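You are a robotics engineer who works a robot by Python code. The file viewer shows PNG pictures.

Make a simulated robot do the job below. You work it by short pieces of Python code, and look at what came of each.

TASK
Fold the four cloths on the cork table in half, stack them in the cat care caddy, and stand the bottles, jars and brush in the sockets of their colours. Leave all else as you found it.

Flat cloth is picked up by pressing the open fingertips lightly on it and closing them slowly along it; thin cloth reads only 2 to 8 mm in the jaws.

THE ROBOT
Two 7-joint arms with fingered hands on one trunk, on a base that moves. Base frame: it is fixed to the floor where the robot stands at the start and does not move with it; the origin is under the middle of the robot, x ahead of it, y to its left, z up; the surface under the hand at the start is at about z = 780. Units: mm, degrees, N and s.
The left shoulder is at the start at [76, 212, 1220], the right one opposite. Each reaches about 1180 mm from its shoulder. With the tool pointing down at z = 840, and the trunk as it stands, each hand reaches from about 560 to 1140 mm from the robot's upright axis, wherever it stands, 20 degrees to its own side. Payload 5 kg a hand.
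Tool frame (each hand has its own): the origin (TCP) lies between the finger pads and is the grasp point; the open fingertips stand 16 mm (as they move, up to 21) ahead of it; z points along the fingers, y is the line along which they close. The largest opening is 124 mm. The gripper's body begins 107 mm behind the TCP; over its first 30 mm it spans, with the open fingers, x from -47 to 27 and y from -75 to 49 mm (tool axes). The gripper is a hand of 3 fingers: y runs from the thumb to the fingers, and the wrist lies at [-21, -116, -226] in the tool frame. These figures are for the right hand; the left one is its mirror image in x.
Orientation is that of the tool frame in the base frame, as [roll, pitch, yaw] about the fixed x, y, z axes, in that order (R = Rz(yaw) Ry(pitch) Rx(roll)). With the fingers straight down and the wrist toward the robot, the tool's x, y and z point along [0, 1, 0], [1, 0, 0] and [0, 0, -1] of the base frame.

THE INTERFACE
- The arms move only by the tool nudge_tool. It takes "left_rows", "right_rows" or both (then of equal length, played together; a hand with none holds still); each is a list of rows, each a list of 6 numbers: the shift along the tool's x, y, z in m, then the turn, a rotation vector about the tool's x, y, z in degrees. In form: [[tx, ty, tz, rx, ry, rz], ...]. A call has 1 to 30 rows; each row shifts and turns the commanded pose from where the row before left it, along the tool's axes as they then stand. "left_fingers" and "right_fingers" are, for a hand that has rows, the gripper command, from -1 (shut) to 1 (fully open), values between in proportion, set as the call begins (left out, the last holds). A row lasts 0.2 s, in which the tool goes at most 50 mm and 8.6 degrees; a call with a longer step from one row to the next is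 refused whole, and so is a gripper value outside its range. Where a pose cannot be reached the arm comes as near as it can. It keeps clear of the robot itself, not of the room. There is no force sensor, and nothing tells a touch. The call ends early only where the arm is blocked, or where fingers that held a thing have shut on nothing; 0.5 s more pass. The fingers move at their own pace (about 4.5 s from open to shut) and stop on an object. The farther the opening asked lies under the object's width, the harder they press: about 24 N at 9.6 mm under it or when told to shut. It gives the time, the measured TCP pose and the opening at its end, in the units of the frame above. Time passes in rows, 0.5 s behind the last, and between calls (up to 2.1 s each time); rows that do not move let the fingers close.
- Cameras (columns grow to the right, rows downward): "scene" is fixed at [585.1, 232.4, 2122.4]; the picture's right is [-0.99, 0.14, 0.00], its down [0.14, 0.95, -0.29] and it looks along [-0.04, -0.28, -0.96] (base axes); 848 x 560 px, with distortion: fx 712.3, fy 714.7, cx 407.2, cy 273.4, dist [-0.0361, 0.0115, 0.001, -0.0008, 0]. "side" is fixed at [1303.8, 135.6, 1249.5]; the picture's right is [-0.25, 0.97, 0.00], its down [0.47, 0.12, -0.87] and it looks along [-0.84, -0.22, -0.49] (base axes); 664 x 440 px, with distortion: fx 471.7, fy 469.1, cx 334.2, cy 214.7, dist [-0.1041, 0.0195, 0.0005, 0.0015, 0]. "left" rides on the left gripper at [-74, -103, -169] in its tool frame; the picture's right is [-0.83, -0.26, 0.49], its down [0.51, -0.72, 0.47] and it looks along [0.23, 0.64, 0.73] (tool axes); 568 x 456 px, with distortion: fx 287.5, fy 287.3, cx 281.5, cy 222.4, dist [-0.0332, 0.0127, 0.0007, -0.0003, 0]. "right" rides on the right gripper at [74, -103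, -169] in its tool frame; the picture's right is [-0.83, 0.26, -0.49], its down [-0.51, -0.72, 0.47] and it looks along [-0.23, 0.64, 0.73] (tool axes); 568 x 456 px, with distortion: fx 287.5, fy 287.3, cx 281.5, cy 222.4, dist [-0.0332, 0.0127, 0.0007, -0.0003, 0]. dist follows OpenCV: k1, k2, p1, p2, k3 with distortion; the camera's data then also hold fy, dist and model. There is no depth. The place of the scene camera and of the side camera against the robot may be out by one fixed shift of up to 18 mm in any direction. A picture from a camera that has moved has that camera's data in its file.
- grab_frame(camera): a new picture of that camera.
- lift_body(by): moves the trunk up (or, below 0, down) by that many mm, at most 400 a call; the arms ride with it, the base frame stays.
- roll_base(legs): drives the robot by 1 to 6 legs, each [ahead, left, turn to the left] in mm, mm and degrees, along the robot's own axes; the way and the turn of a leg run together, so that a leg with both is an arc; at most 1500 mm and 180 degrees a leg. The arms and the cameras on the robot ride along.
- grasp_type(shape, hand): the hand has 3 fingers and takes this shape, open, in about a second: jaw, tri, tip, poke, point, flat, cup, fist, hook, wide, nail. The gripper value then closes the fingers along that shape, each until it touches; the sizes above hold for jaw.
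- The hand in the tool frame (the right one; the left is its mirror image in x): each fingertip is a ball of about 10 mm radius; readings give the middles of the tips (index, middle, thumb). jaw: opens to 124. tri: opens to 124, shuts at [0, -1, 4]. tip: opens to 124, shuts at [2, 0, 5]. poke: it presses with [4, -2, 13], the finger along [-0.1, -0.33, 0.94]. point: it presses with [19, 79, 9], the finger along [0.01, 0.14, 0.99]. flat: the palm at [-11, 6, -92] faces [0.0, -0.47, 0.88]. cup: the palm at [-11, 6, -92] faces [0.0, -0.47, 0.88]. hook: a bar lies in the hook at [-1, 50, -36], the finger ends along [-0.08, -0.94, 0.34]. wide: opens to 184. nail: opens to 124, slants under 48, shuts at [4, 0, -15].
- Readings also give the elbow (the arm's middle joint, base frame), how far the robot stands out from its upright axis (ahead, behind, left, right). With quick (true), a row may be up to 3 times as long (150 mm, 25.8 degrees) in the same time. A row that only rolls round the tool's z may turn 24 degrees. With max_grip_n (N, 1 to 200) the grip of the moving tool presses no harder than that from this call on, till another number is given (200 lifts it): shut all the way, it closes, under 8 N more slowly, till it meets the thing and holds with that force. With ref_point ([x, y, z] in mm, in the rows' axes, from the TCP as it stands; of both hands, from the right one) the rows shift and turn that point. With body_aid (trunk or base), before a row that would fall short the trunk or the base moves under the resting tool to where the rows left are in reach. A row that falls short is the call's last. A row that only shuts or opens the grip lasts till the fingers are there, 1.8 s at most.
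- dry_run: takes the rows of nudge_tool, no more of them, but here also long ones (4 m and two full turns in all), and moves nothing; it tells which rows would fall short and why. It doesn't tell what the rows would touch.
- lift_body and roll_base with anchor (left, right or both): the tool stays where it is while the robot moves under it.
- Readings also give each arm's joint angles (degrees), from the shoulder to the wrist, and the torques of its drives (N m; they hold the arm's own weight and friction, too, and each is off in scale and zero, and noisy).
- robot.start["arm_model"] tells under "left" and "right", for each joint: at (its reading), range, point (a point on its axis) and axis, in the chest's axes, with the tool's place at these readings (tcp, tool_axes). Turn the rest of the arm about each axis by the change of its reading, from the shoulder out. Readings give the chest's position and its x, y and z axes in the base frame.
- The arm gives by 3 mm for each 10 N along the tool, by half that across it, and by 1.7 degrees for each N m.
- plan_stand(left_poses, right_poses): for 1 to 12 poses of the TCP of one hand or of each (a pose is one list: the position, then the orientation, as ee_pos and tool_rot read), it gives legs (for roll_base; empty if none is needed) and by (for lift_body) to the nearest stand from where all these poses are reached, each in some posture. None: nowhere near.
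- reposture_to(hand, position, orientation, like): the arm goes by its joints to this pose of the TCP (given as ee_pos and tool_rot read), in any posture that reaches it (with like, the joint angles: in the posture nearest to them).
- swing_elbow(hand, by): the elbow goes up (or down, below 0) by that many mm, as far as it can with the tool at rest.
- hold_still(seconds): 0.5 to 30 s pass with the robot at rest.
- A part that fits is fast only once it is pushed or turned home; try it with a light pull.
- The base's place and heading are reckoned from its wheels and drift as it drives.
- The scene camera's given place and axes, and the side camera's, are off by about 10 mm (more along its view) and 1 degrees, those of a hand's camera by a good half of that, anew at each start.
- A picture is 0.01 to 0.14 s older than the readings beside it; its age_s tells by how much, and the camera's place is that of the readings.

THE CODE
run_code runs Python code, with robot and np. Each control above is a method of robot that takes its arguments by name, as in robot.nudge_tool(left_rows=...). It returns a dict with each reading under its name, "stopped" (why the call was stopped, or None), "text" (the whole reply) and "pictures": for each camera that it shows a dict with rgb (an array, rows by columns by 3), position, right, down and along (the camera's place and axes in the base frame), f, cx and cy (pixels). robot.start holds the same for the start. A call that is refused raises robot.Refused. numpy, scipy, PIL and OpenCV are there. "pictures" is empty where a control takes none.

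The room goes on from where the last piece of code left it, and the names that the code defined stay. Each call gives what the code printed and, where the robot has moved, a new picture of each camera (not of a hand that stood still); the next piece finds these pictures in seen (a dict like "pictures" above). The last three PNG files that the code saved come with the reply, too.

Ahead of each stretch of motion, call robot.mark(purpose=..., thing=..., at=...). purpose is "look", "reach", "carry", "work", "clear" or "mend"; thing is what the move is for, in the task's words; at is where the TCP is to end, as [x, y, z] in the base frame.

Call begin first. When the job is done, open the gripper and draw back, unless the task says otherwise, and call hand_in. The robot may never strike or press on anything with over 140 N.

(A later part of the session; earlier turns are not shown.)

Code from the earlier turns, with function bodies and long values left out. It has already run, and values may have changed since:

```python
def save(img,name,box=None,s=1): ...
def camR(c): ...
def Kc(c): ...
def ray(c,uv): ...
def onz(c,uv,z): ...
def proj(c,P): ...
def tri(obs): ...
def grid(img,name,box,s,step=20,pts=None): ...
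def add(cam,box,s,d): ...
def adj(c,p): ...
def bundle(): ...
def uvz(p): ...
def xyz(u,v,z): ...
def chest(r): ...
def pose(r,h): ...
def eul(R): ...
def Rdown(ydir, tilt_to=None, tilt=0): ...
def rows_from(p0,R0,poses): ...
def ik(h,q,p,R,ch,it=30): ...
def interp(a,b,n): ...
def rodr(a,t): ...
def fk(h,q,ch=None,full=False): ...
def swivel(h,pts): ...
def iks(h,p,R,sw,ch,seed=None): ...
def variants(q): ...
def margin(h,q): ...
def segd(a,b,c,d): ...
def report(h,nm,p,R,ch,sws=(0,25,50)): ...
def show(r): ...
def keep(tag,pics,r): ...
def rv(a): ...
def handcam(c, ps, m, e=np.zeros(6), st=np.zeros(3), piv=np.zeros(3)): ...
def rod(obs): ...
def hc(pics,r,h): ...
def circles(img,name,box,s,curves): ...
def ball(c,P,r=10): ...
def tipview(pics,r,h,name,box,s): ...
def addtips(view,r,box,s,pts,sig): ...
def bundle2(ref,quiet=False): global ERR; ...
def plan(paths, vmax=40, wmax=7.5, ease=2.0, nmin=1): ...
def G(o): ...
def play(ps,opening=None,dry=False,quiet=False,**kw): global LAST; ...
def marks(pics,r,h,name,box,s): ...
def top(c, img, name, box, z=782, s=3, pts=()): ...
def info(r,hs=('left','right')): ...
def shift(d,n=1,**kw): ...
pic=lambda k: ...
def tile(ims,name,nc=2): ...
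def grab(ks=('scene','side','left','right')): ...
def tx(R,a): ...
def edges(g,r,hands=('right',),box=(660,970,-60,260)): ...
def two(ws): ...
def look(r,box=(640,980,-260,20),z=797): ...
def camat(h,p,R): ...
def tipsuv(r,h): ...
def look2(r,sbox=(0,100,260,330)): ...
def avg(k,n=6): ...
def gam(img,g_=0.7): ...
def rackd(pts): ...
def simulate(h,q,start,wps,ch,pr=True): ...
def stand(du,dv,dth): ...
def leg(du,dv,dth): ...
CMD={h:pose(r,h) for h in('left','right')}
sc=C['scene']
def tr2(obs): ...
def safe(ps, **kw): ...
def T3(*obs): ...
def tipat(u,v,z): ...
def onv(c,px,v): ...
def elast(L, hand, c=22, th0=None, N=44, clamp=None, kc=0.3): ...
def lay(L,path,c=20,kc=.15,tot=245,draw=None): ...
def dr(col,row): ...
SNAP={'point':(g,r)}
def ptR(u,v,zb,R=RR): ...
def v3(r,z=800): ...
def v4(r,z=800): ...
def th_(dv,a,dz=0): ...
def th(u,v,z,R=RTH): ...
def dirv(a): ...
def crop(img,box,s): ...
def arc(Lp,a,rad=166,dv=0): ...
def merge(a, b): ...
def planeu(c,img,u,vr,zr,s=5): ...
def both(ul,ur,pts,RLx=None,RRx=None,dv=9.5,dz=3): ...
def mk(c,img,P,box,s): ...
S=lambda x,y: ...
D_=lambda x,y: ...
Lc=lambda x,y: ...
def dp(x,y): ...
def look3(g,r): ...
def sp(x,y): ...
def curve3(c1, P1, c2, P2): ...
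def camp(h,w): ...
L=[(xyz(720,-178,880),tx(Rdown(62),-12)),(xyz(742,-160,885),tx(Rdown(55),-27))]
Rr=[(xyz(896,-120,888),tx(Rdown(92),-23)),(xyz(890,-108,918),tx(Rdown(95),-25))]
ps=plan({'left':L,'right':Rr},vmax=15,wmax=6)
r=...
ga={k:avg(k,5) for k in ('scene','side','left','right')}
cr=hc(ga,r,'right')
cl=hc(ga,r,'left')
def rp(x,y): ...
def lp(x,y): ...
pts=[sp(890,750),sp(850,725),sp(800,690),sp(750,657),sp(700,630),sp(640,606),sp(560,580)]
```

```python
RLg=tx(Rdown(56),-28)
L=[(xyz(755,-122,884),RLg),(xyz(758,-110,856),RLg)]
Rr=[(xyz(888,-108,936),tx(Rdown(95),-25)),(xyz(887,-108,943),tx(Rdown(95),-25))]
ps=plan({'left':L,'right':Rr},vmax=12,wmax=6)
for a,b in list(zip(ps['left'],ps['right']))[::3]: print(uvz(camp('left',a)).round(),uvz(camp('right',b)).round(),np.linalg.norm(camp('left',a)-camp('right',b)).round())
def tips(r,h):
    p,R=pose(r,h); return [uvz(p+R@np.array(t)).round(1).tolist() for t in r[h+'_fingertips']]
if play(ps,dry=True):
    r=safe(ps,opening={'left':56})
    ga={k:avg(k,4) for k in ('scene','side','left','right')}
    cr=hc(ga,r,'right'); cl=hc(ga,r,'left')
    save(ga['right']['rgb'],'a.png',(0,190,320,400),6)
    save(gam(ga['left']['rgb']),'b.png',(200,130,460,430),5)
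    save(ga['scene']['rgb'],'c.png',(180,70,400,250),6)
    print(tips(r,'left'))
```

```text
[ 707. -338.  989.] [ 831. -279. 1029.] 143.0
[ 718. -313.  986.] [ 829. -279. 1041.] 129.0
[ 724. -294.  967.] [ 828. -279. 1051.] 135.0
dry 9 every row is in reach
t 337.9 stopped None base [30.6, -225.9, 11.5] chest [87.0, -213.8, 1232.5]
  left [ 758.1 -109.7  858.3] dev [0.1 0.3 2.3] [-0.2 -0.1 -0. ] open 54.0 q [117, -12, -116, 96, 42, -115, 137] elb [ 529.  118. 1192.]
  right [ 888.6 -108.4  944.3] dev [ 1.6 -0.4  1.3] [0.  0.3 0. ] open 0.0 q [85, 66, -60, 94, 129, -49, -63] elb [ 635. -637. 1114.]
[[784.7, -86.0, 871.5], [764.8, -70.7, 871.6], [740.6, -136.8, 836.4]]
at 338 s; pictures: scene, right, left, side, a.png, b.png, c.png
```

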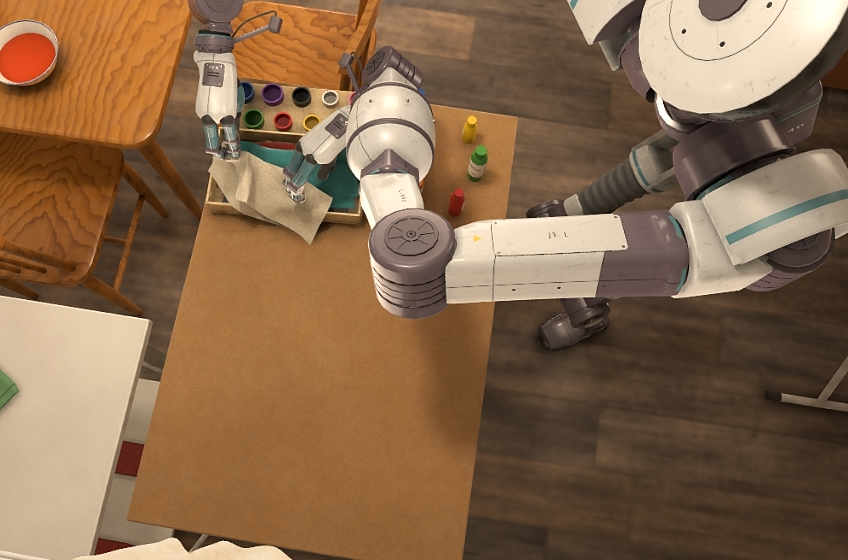

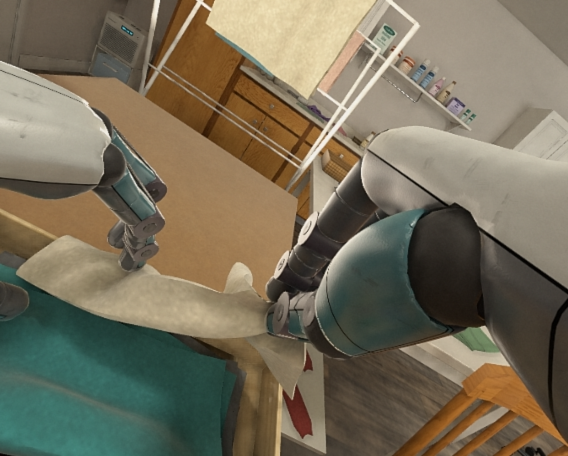

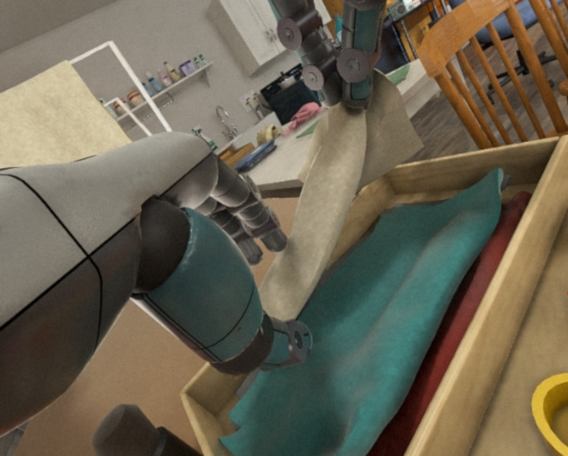

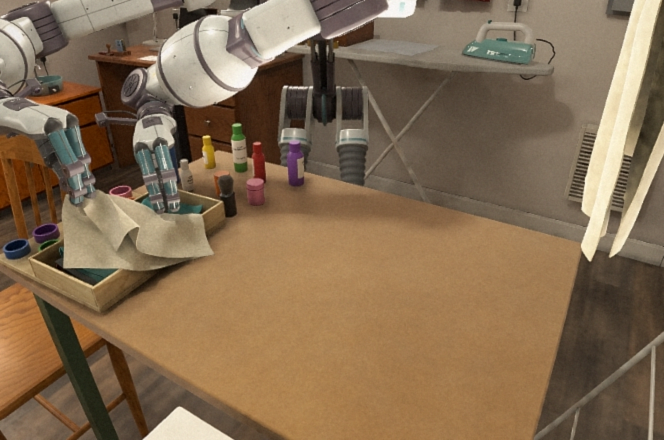

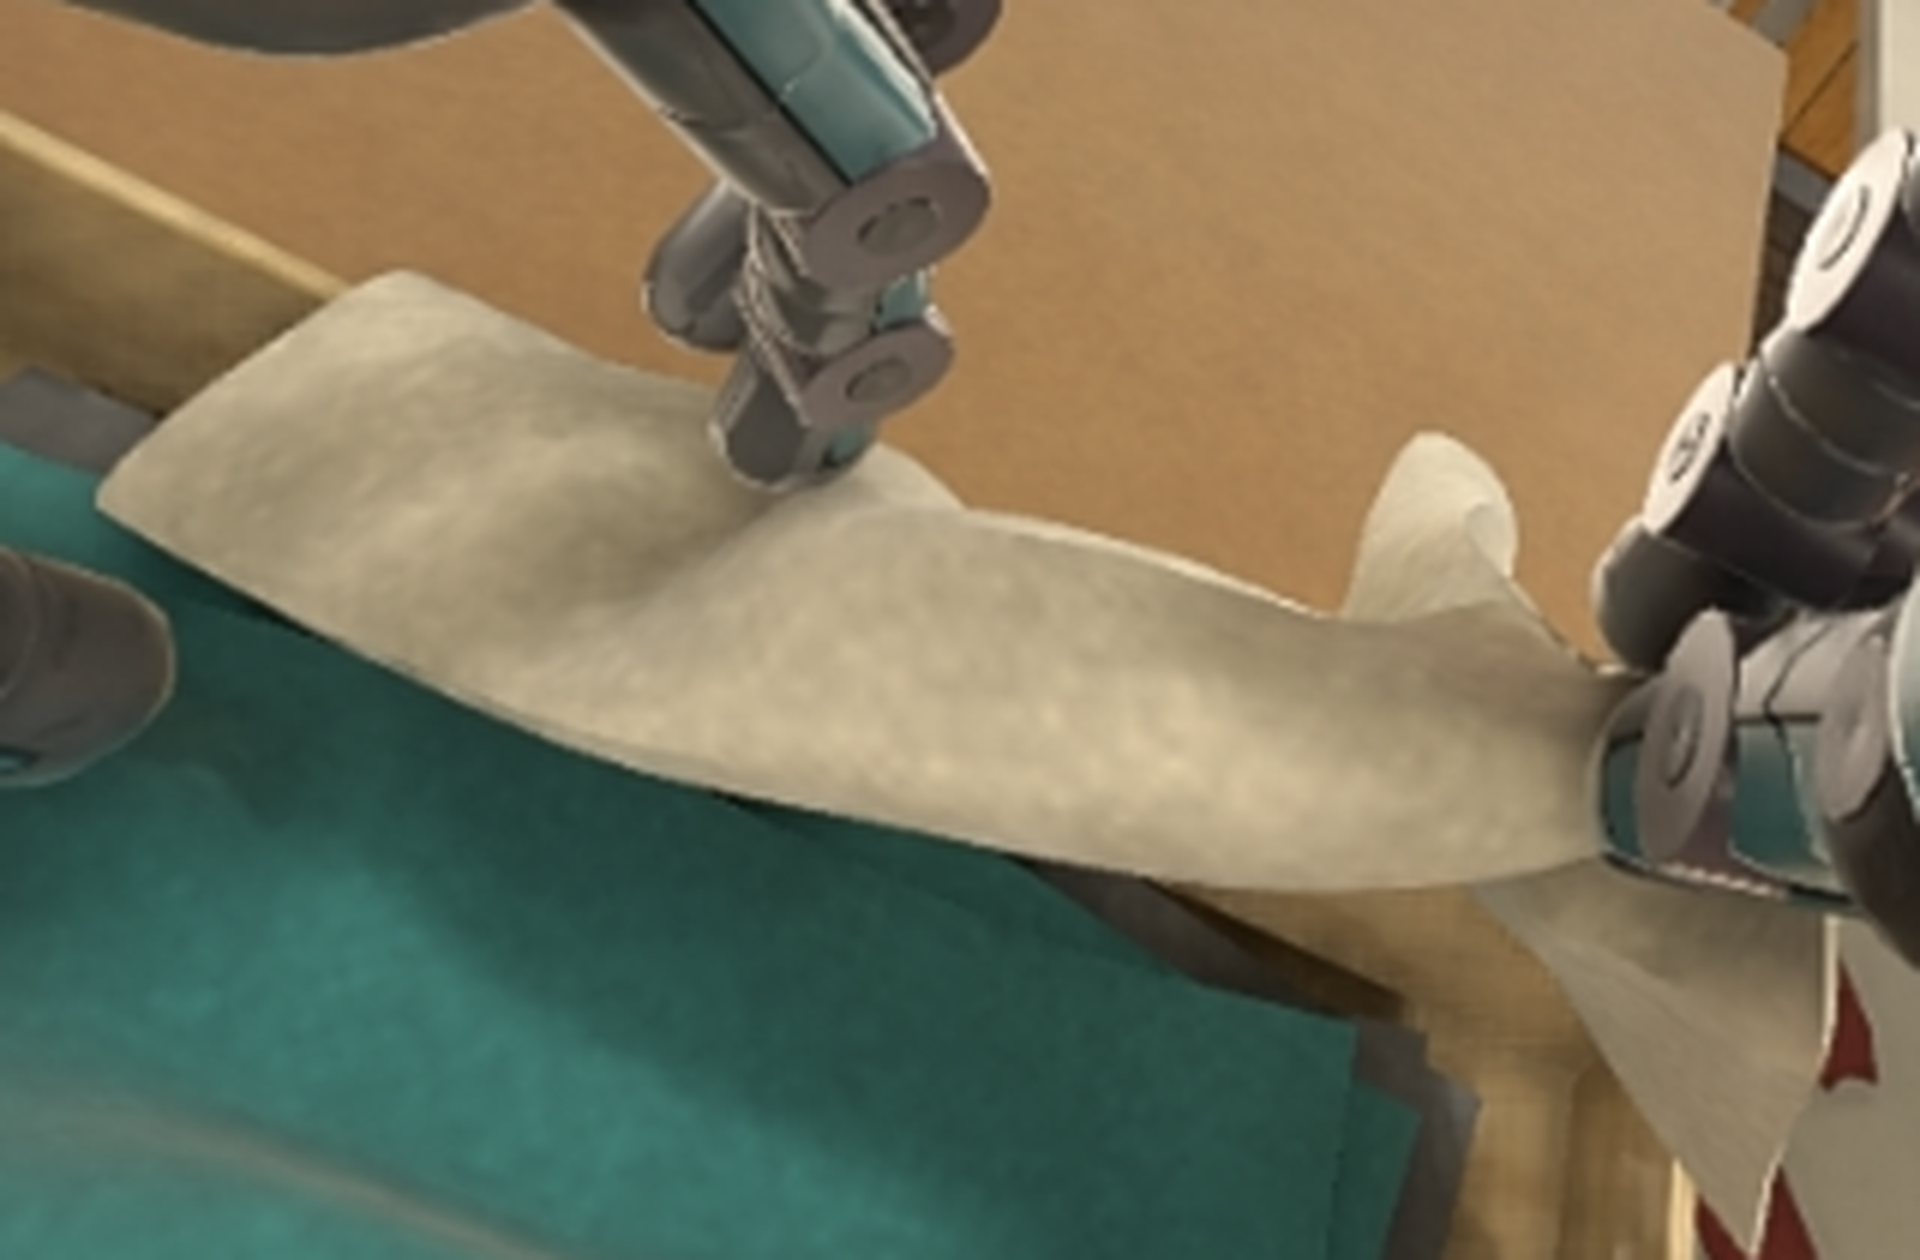

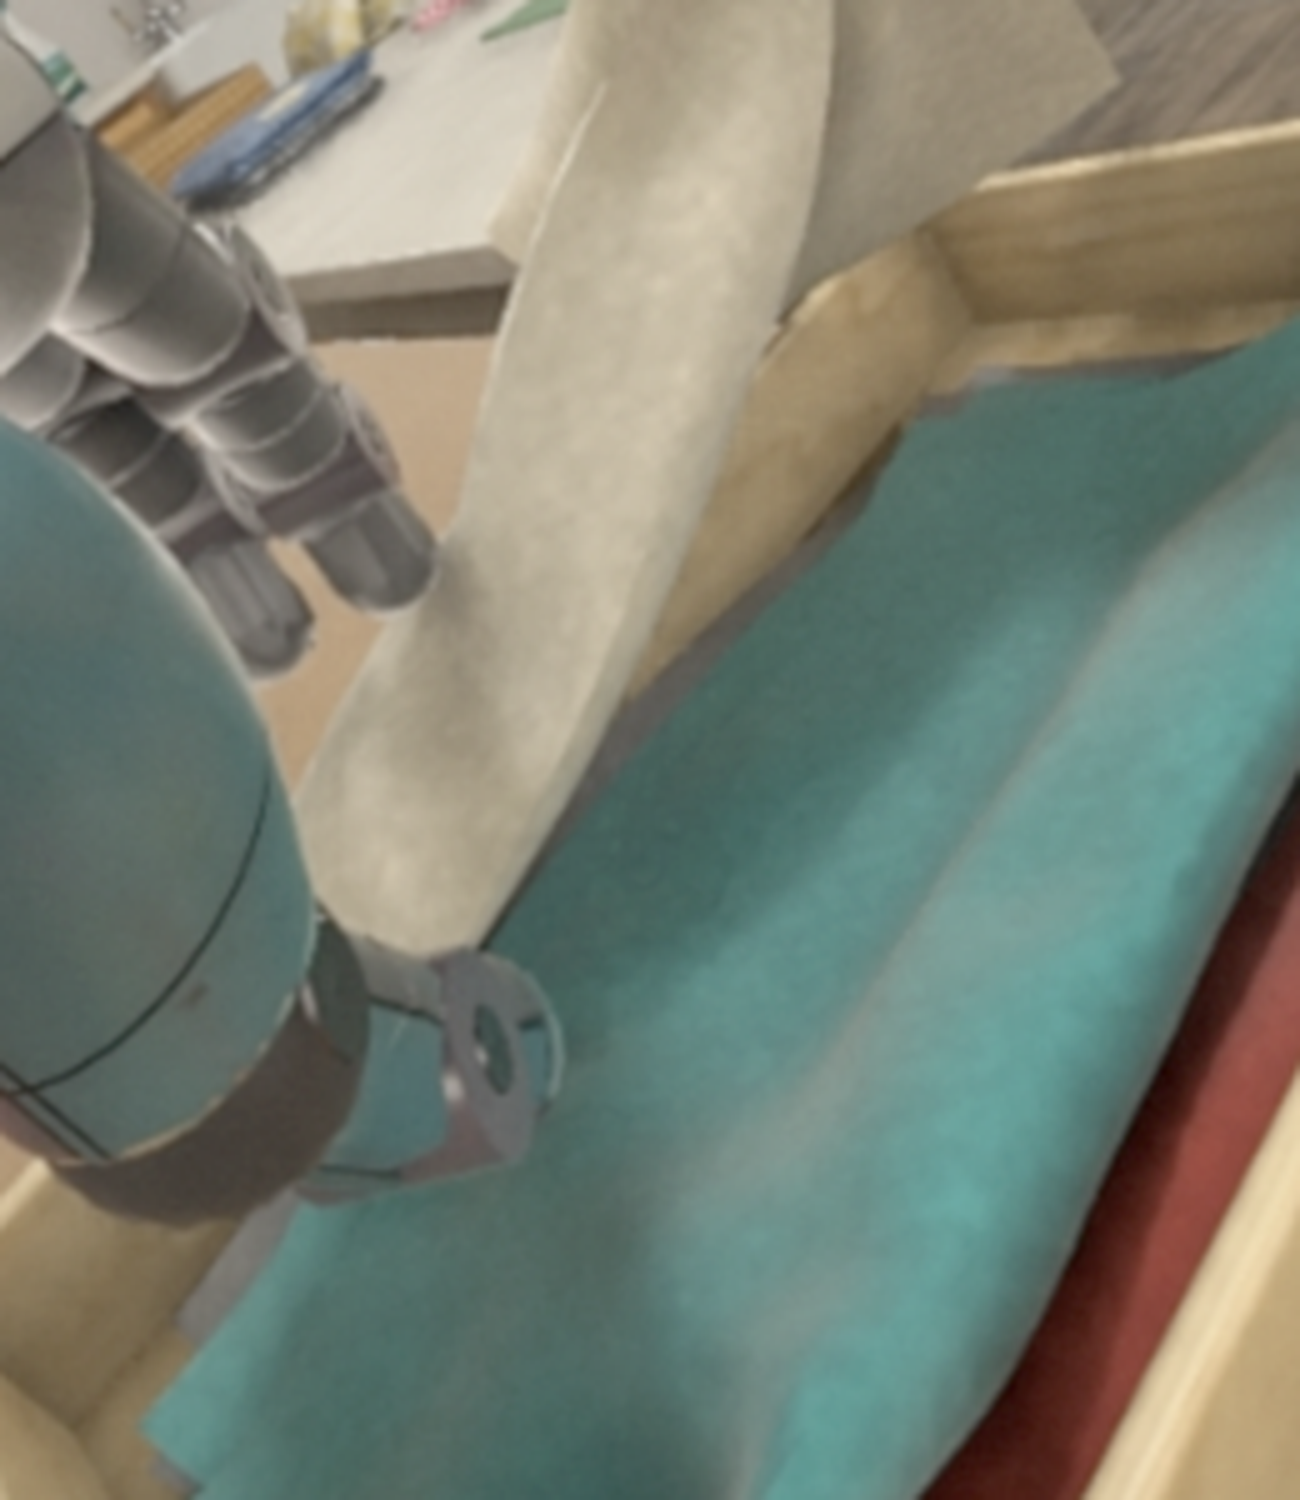

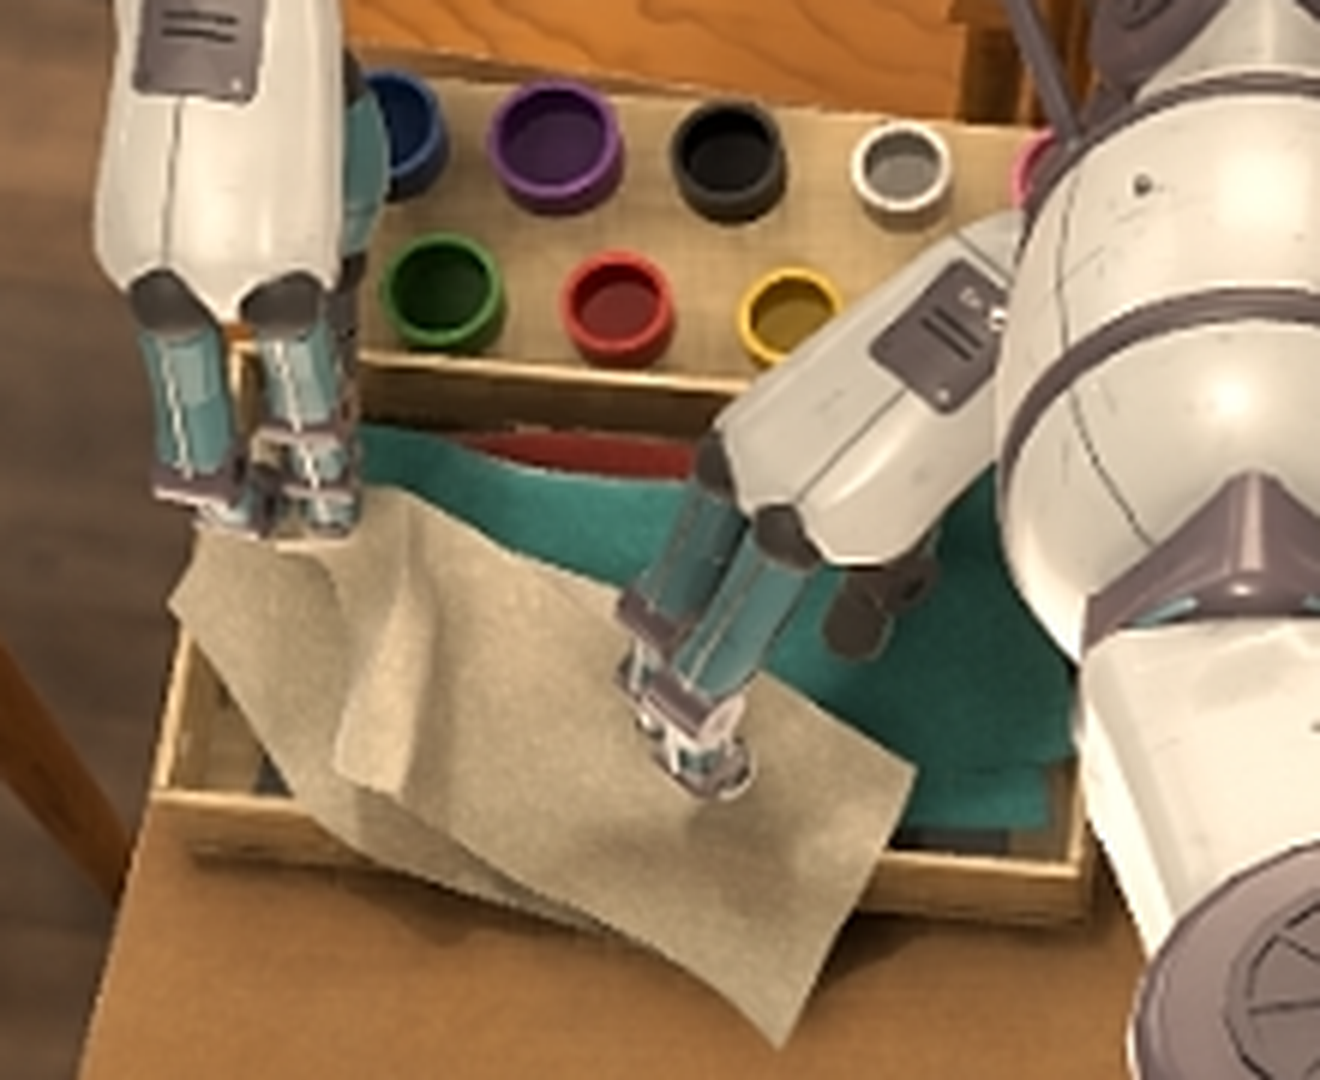

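```python
def lp(x,y): return (200+(x+.5)/5-.5,130+(y+.5)/5-.5)
print('crease corner',T3((sc,sp(918,770)),(cr,rp(96,503))))
pts=[sp(880,745),sp(840,718),sp(800,692),sp(770,672),sp(615,588),sp(540,560)]
curve3(sc,pts,cr,[rp(98,512),rp(200,572),rp(350,652),rp(500,722),rp(700,788),rp(900,832),rp(1180,882),rp(1400,890)])
print('left'); curve3(sc,pts[1:],cl,[lp(440,1000),lp(480,945),lp(560,810),lp(630,690),lp(700,510),lp(770,340)])
```

```text
crease corner (array([714.6, -96.4, 817.4]), [0.7, 0.7])
(array([ 726.7, -101.1,  823. ]), [0.1, 0.1])
(array([ 740.3, -105.6,  829. ]), [0.1, 0.1])
(array([ 753.3, -109.8,  835.3]), [0.1, 0.1])
(array([ 763.3, -112.9,  840.1]), [0.1, 0.1])
(array([ 811.9, -122.5,  865.1]), [0.1, 0.1])
(array([ 833.9, -123.2,  876.3]), [0.3, 0.3])
left
(array([ 742.5, -108.1,  823.1]), [1.2, 1.2])
(array([ 754.8, -112.6,  828.4]), [0.1, 0.1])
(array([ 764.6, -115.7,  833.4]), [0.0, 0.0])
(array([ 813.4, -125.3,  858.5]), [0.1, 0.1])
(array([ 836. , -126.2,  869.4]), [0.0, 0.0])
at 338 s; pictures: none, as the robot has not moved
```

```python
robot.mark(purpose='mend',thing='cream cloth',at=xyz(770,-90,856).tolist())
ps=plan({'left':[(xyz(768,-101,844),RLg),(xyz(776,-83,841.5),RLg),(xyz(776,-78,852),RLg)]},vmax=8,wmax=6)
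r=play(ps)
g1=grab(); print(tips(r,'left'))
save(g1['right']['rgb'],'a.png',(0,190,320,400),6)
save(gam(g1['left']['rgb']),'b.png',(200,130,460,430),5)
save(g1['scene']['rgb'],'c.png',(180,70,400,250),6)
```

```text
t 340.2 stopped None base [30.6, -225.9, 11.5] chest [87.2, -213.5, 1231.5]
  left [775.7 -78.  853.7] dev [-0.3 -0.   1.7] [-0.2 -0.1  0. ] open 54.0 q [113, -7, -113, 96, 34, -115, 131] elb [ 516.  153. 1161.]
  right [ 888.5 -108.5  944.7] dev [ 1.5 -0.5  1.7] [0.  0.3 0. ] open 0.0 q [85, 66, -60, 94, 129, -49, -63] elb [ 635. -638. 1113.]
[[802.4, -54.3, 866.9], [782.4, -39.0, 867.0], [758.1, -105.1, 831.8]]
at 340 s; pictures: scene, left, side, a.png, b.png, c.png
```

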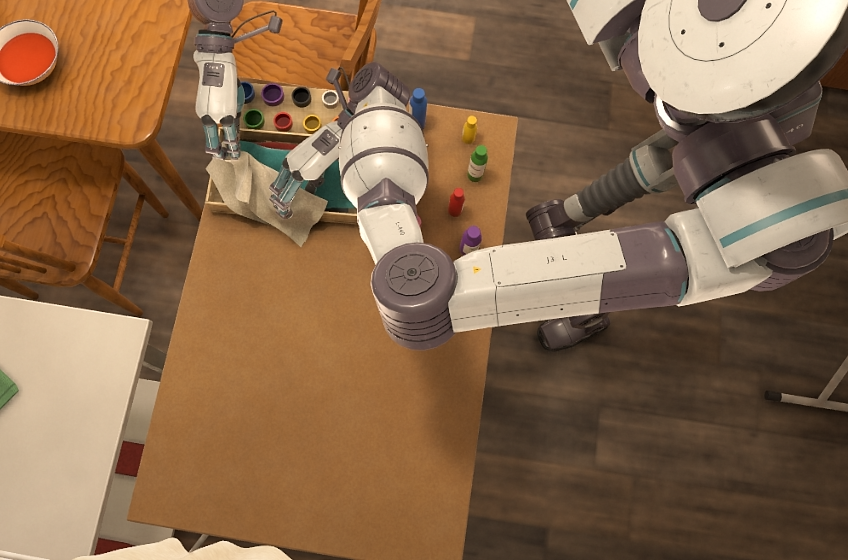

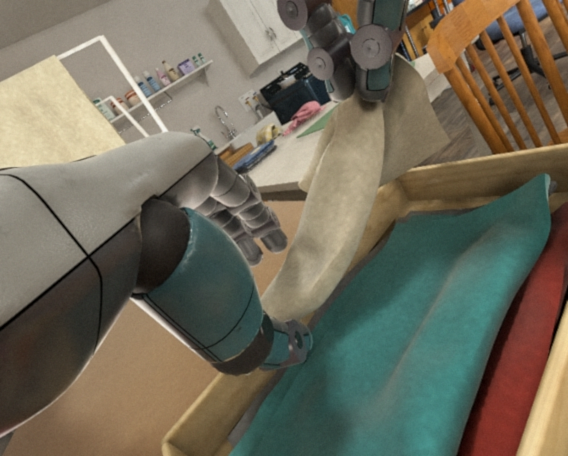

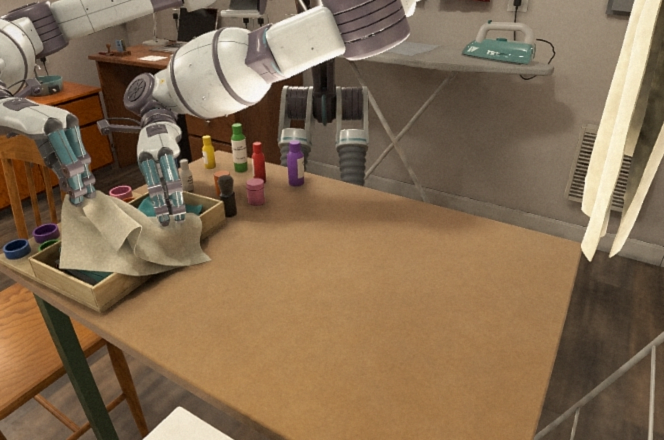

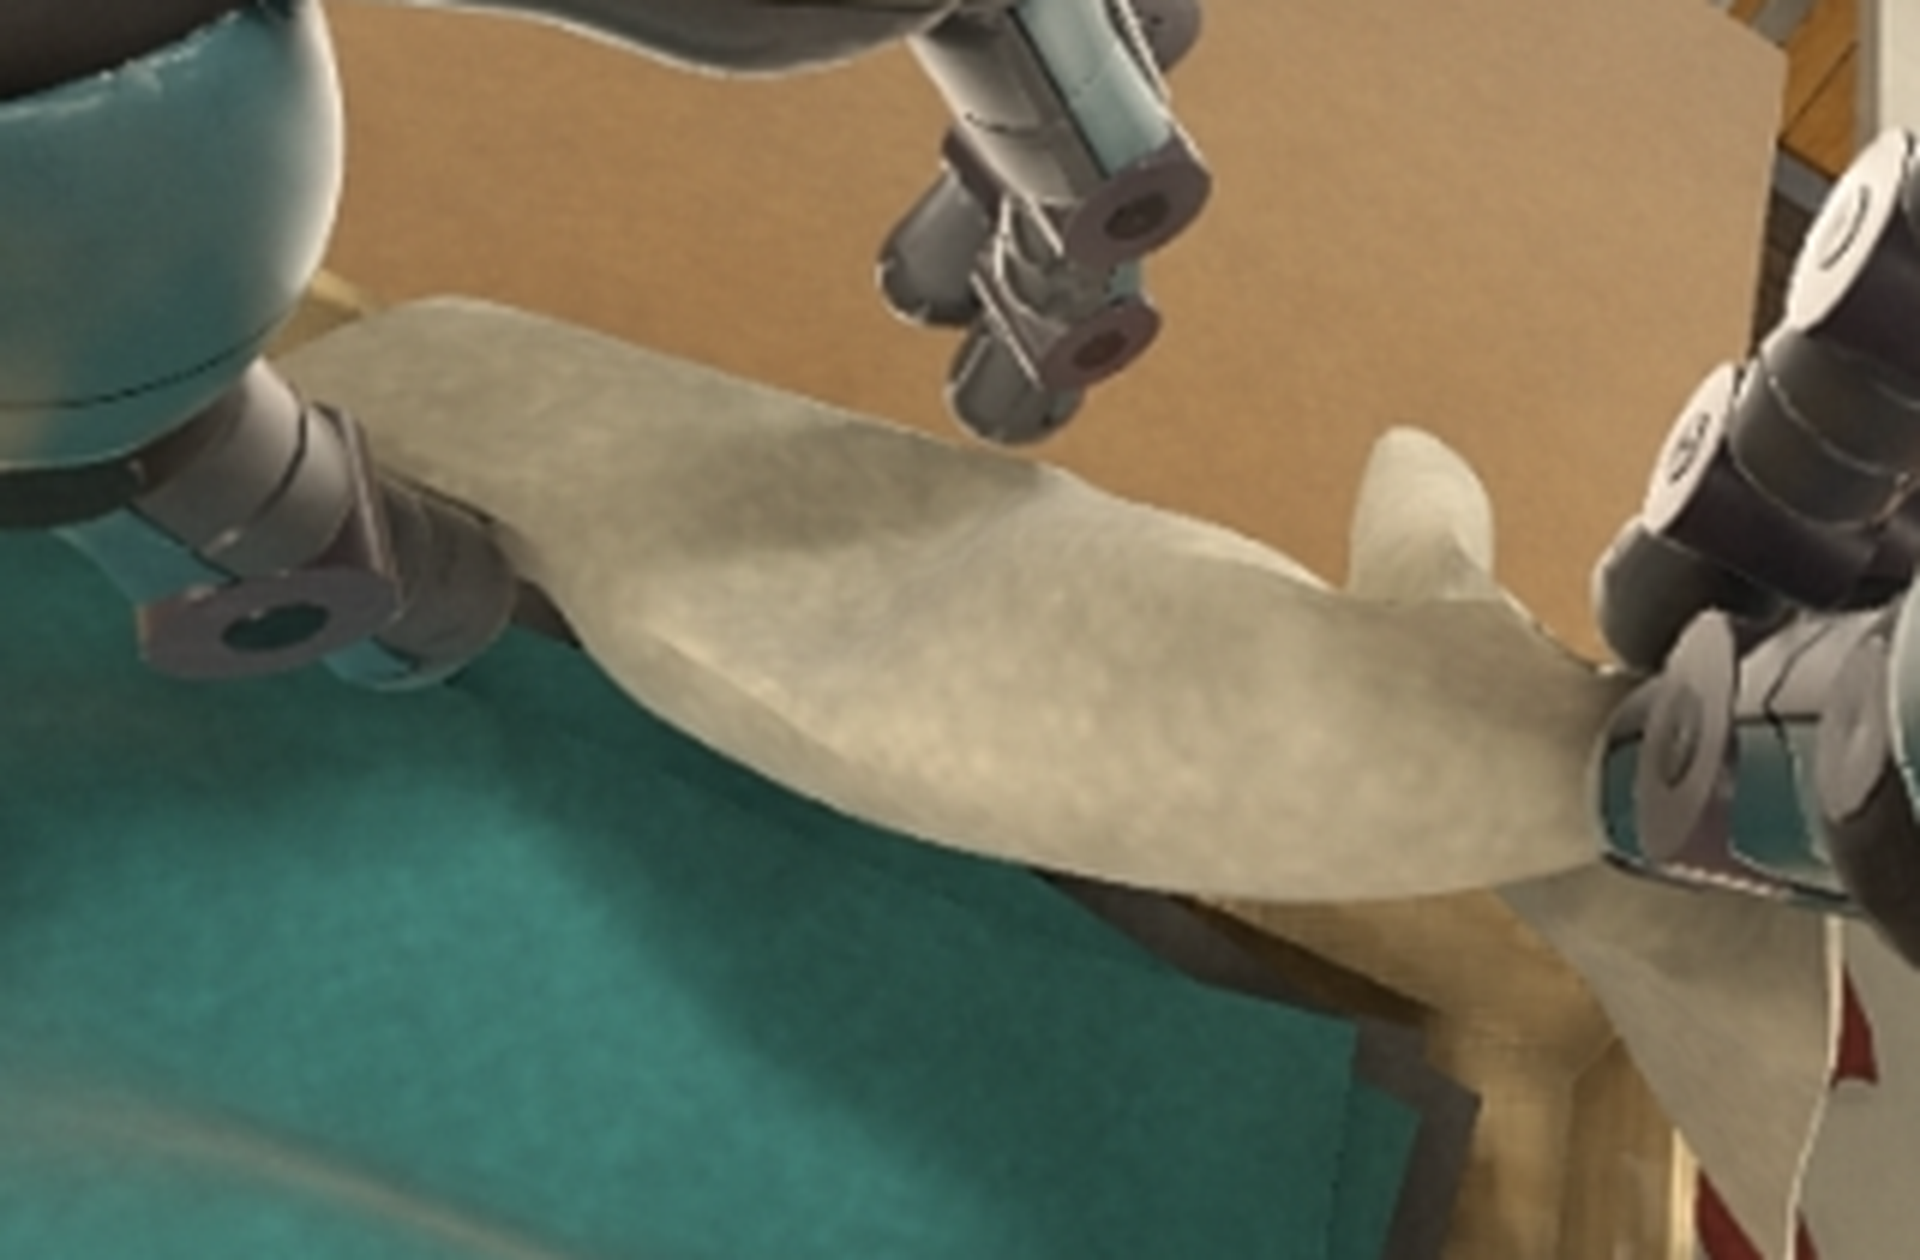

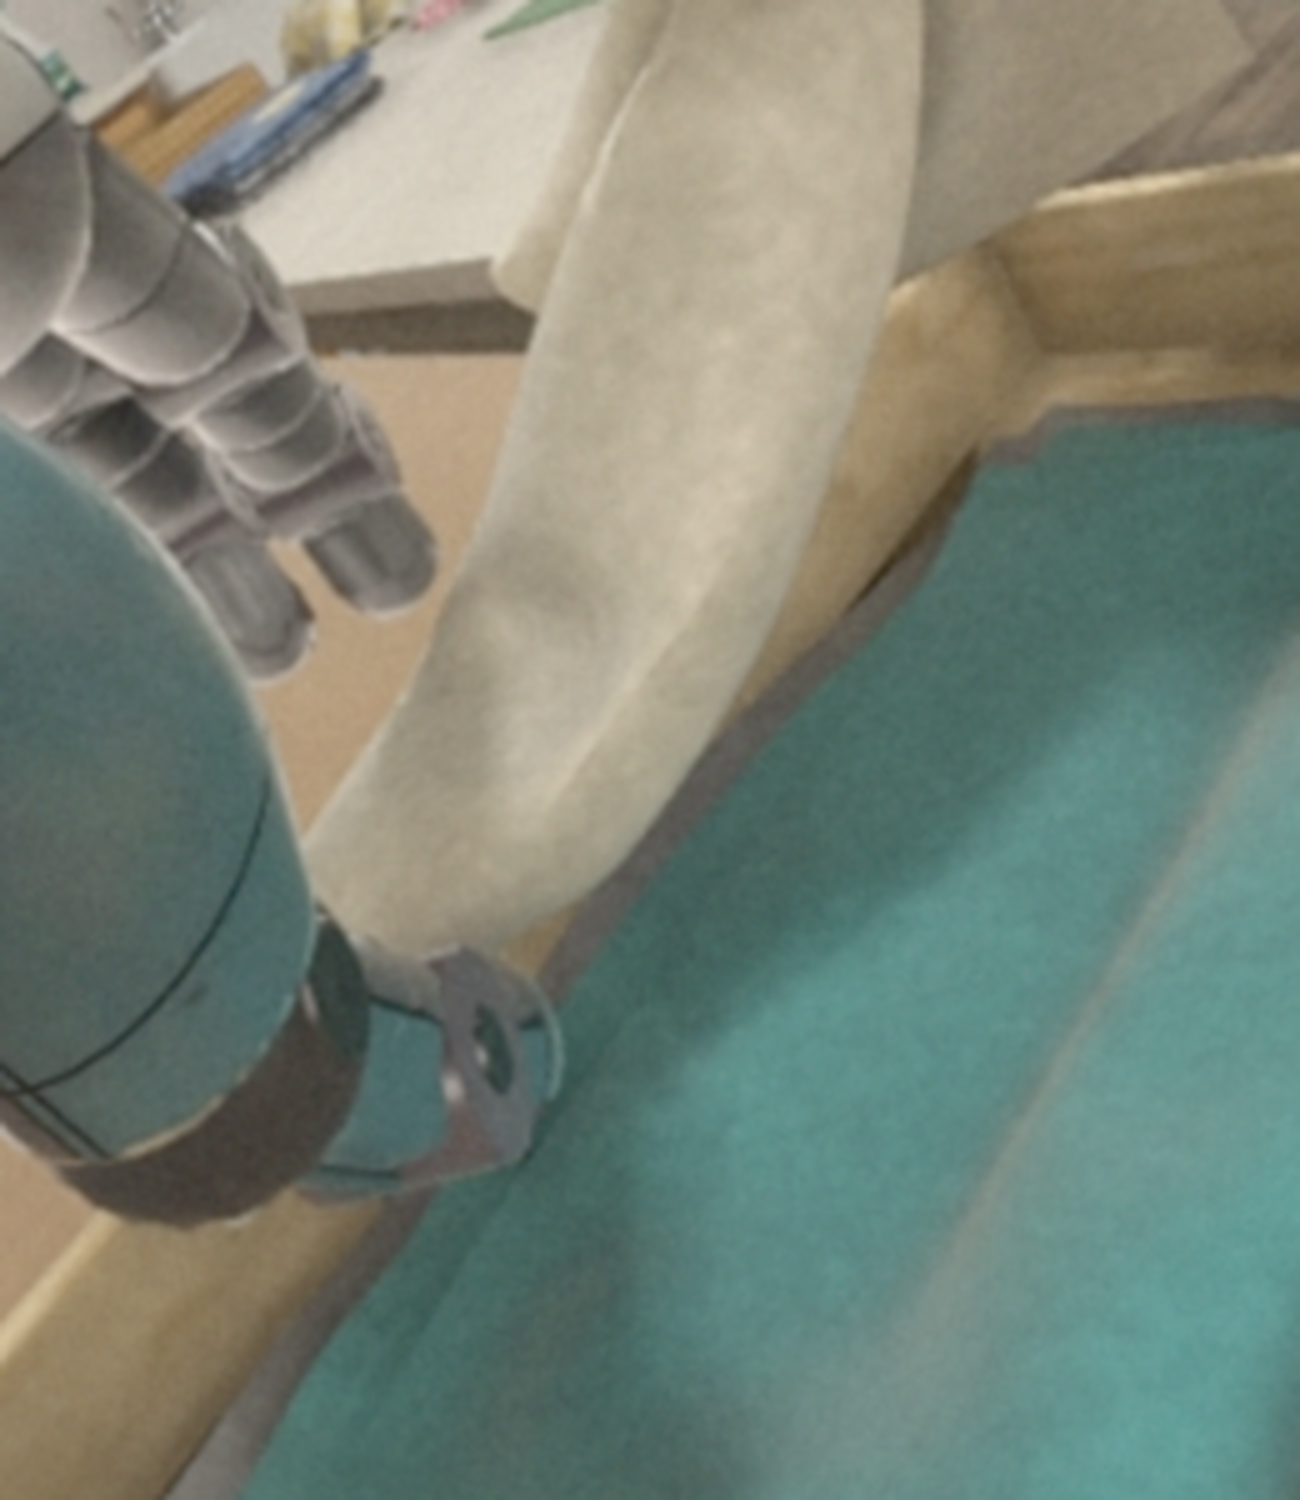

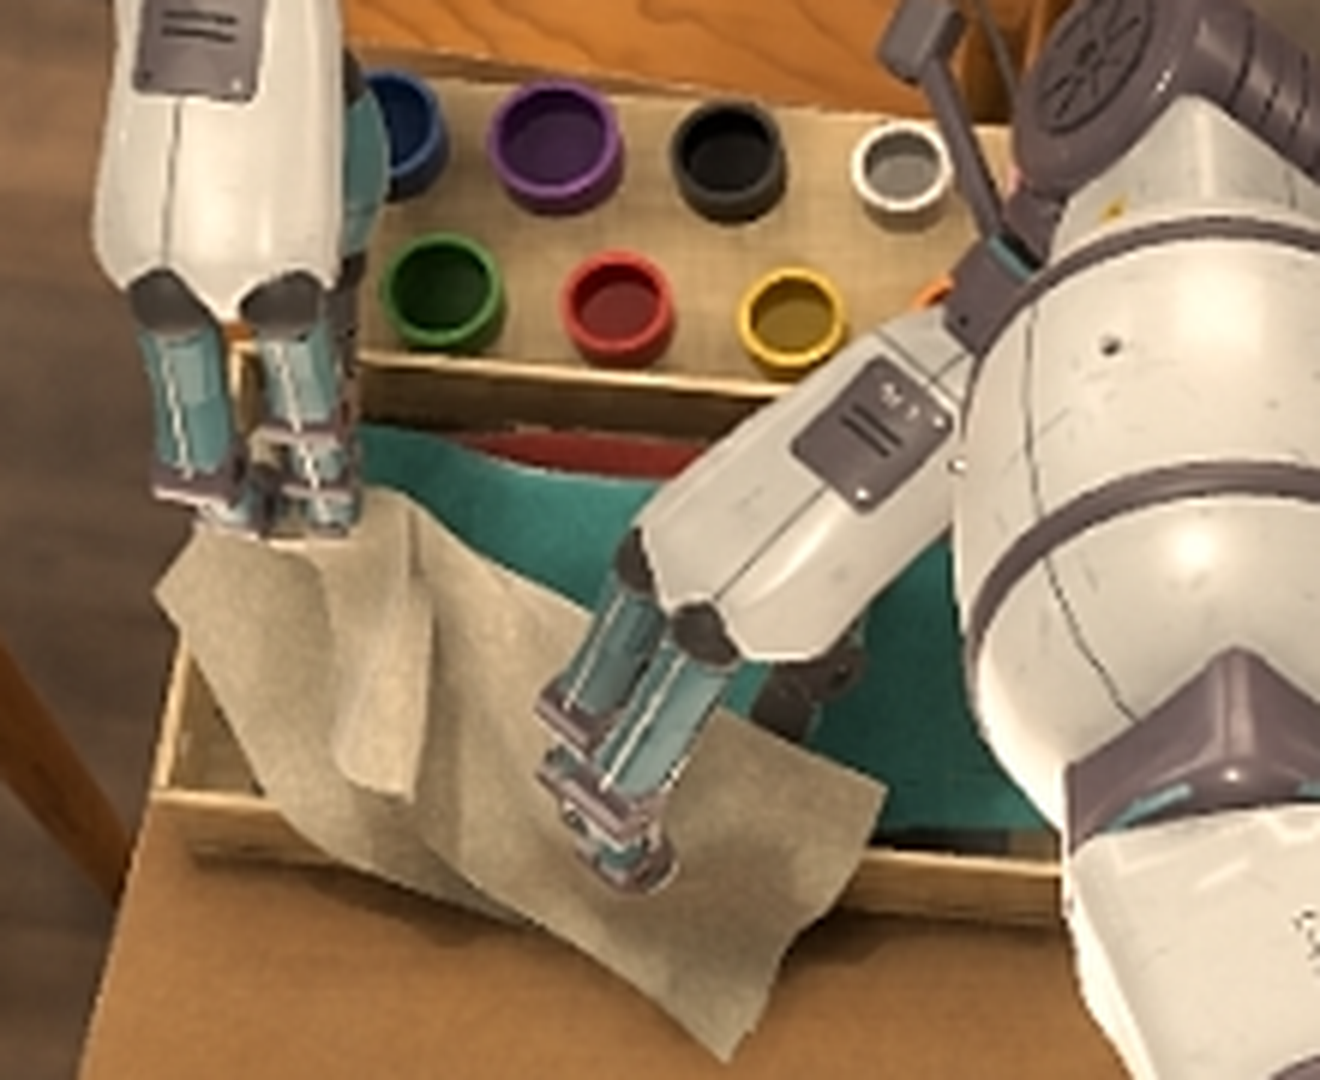

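```python
p0=CMD['left'][0]; yv=RLg[:,1]
ps={'left':[(p0-yv*21*min(1,(k+1)/9),RLg) for k in range(13)]}
r=safe(ps,opening={'left':0})
info(r,('left',)); print(tips(r,'left'))
g1=grab()
save(g1['right']['rgb'],'a.png',(0,190,320,400),6)
save(g1['side']['rgb'],'b.png',(0,140,260,330),6)
save(g1['scene']['rgb'],'c.png',(180,70,400,250),6)
```

```text
t 343.1 stopped None base [30.6, -225.9, 11.5] chest [87.3, -213.5, 1231.0]
  left [765.9 -92.9 844.6] dev [0.3 0.4 2.5] [-0.2 -0.1 -0. ] open 0.0 q [114, -10, -115, 96, 38, -115, 135] elb [ 522.  136. 1168.]
  right [ 888.4 -108.3  944.4] dev [ 1.4 -0.3  1.4] [0.  0.3 0. ] open 0.0 q [85, 66, -60, 94, 129, -49, -63] elb [ 635. -638. 1113.]
  left cmd z 842.1 dev [0.3 0.4 2.5] rot [-0.2 -0.1 -0. ] op 0.0 [[-8.1, 6.6, 6.0], [14.9, 1.9, 4.1], [-0.9, -14.6, 4.4]] [23.04, -6.48, 19.5, -1.51, -1.28, -1.13, 0.66]
[[777.5, -90.3, 842.4], [755.6, -81.6, 841.9], [760.7, -102.4, 833.8]]
at 344 s; pictures: scene, left, side, a.png, b.png, c.png
```

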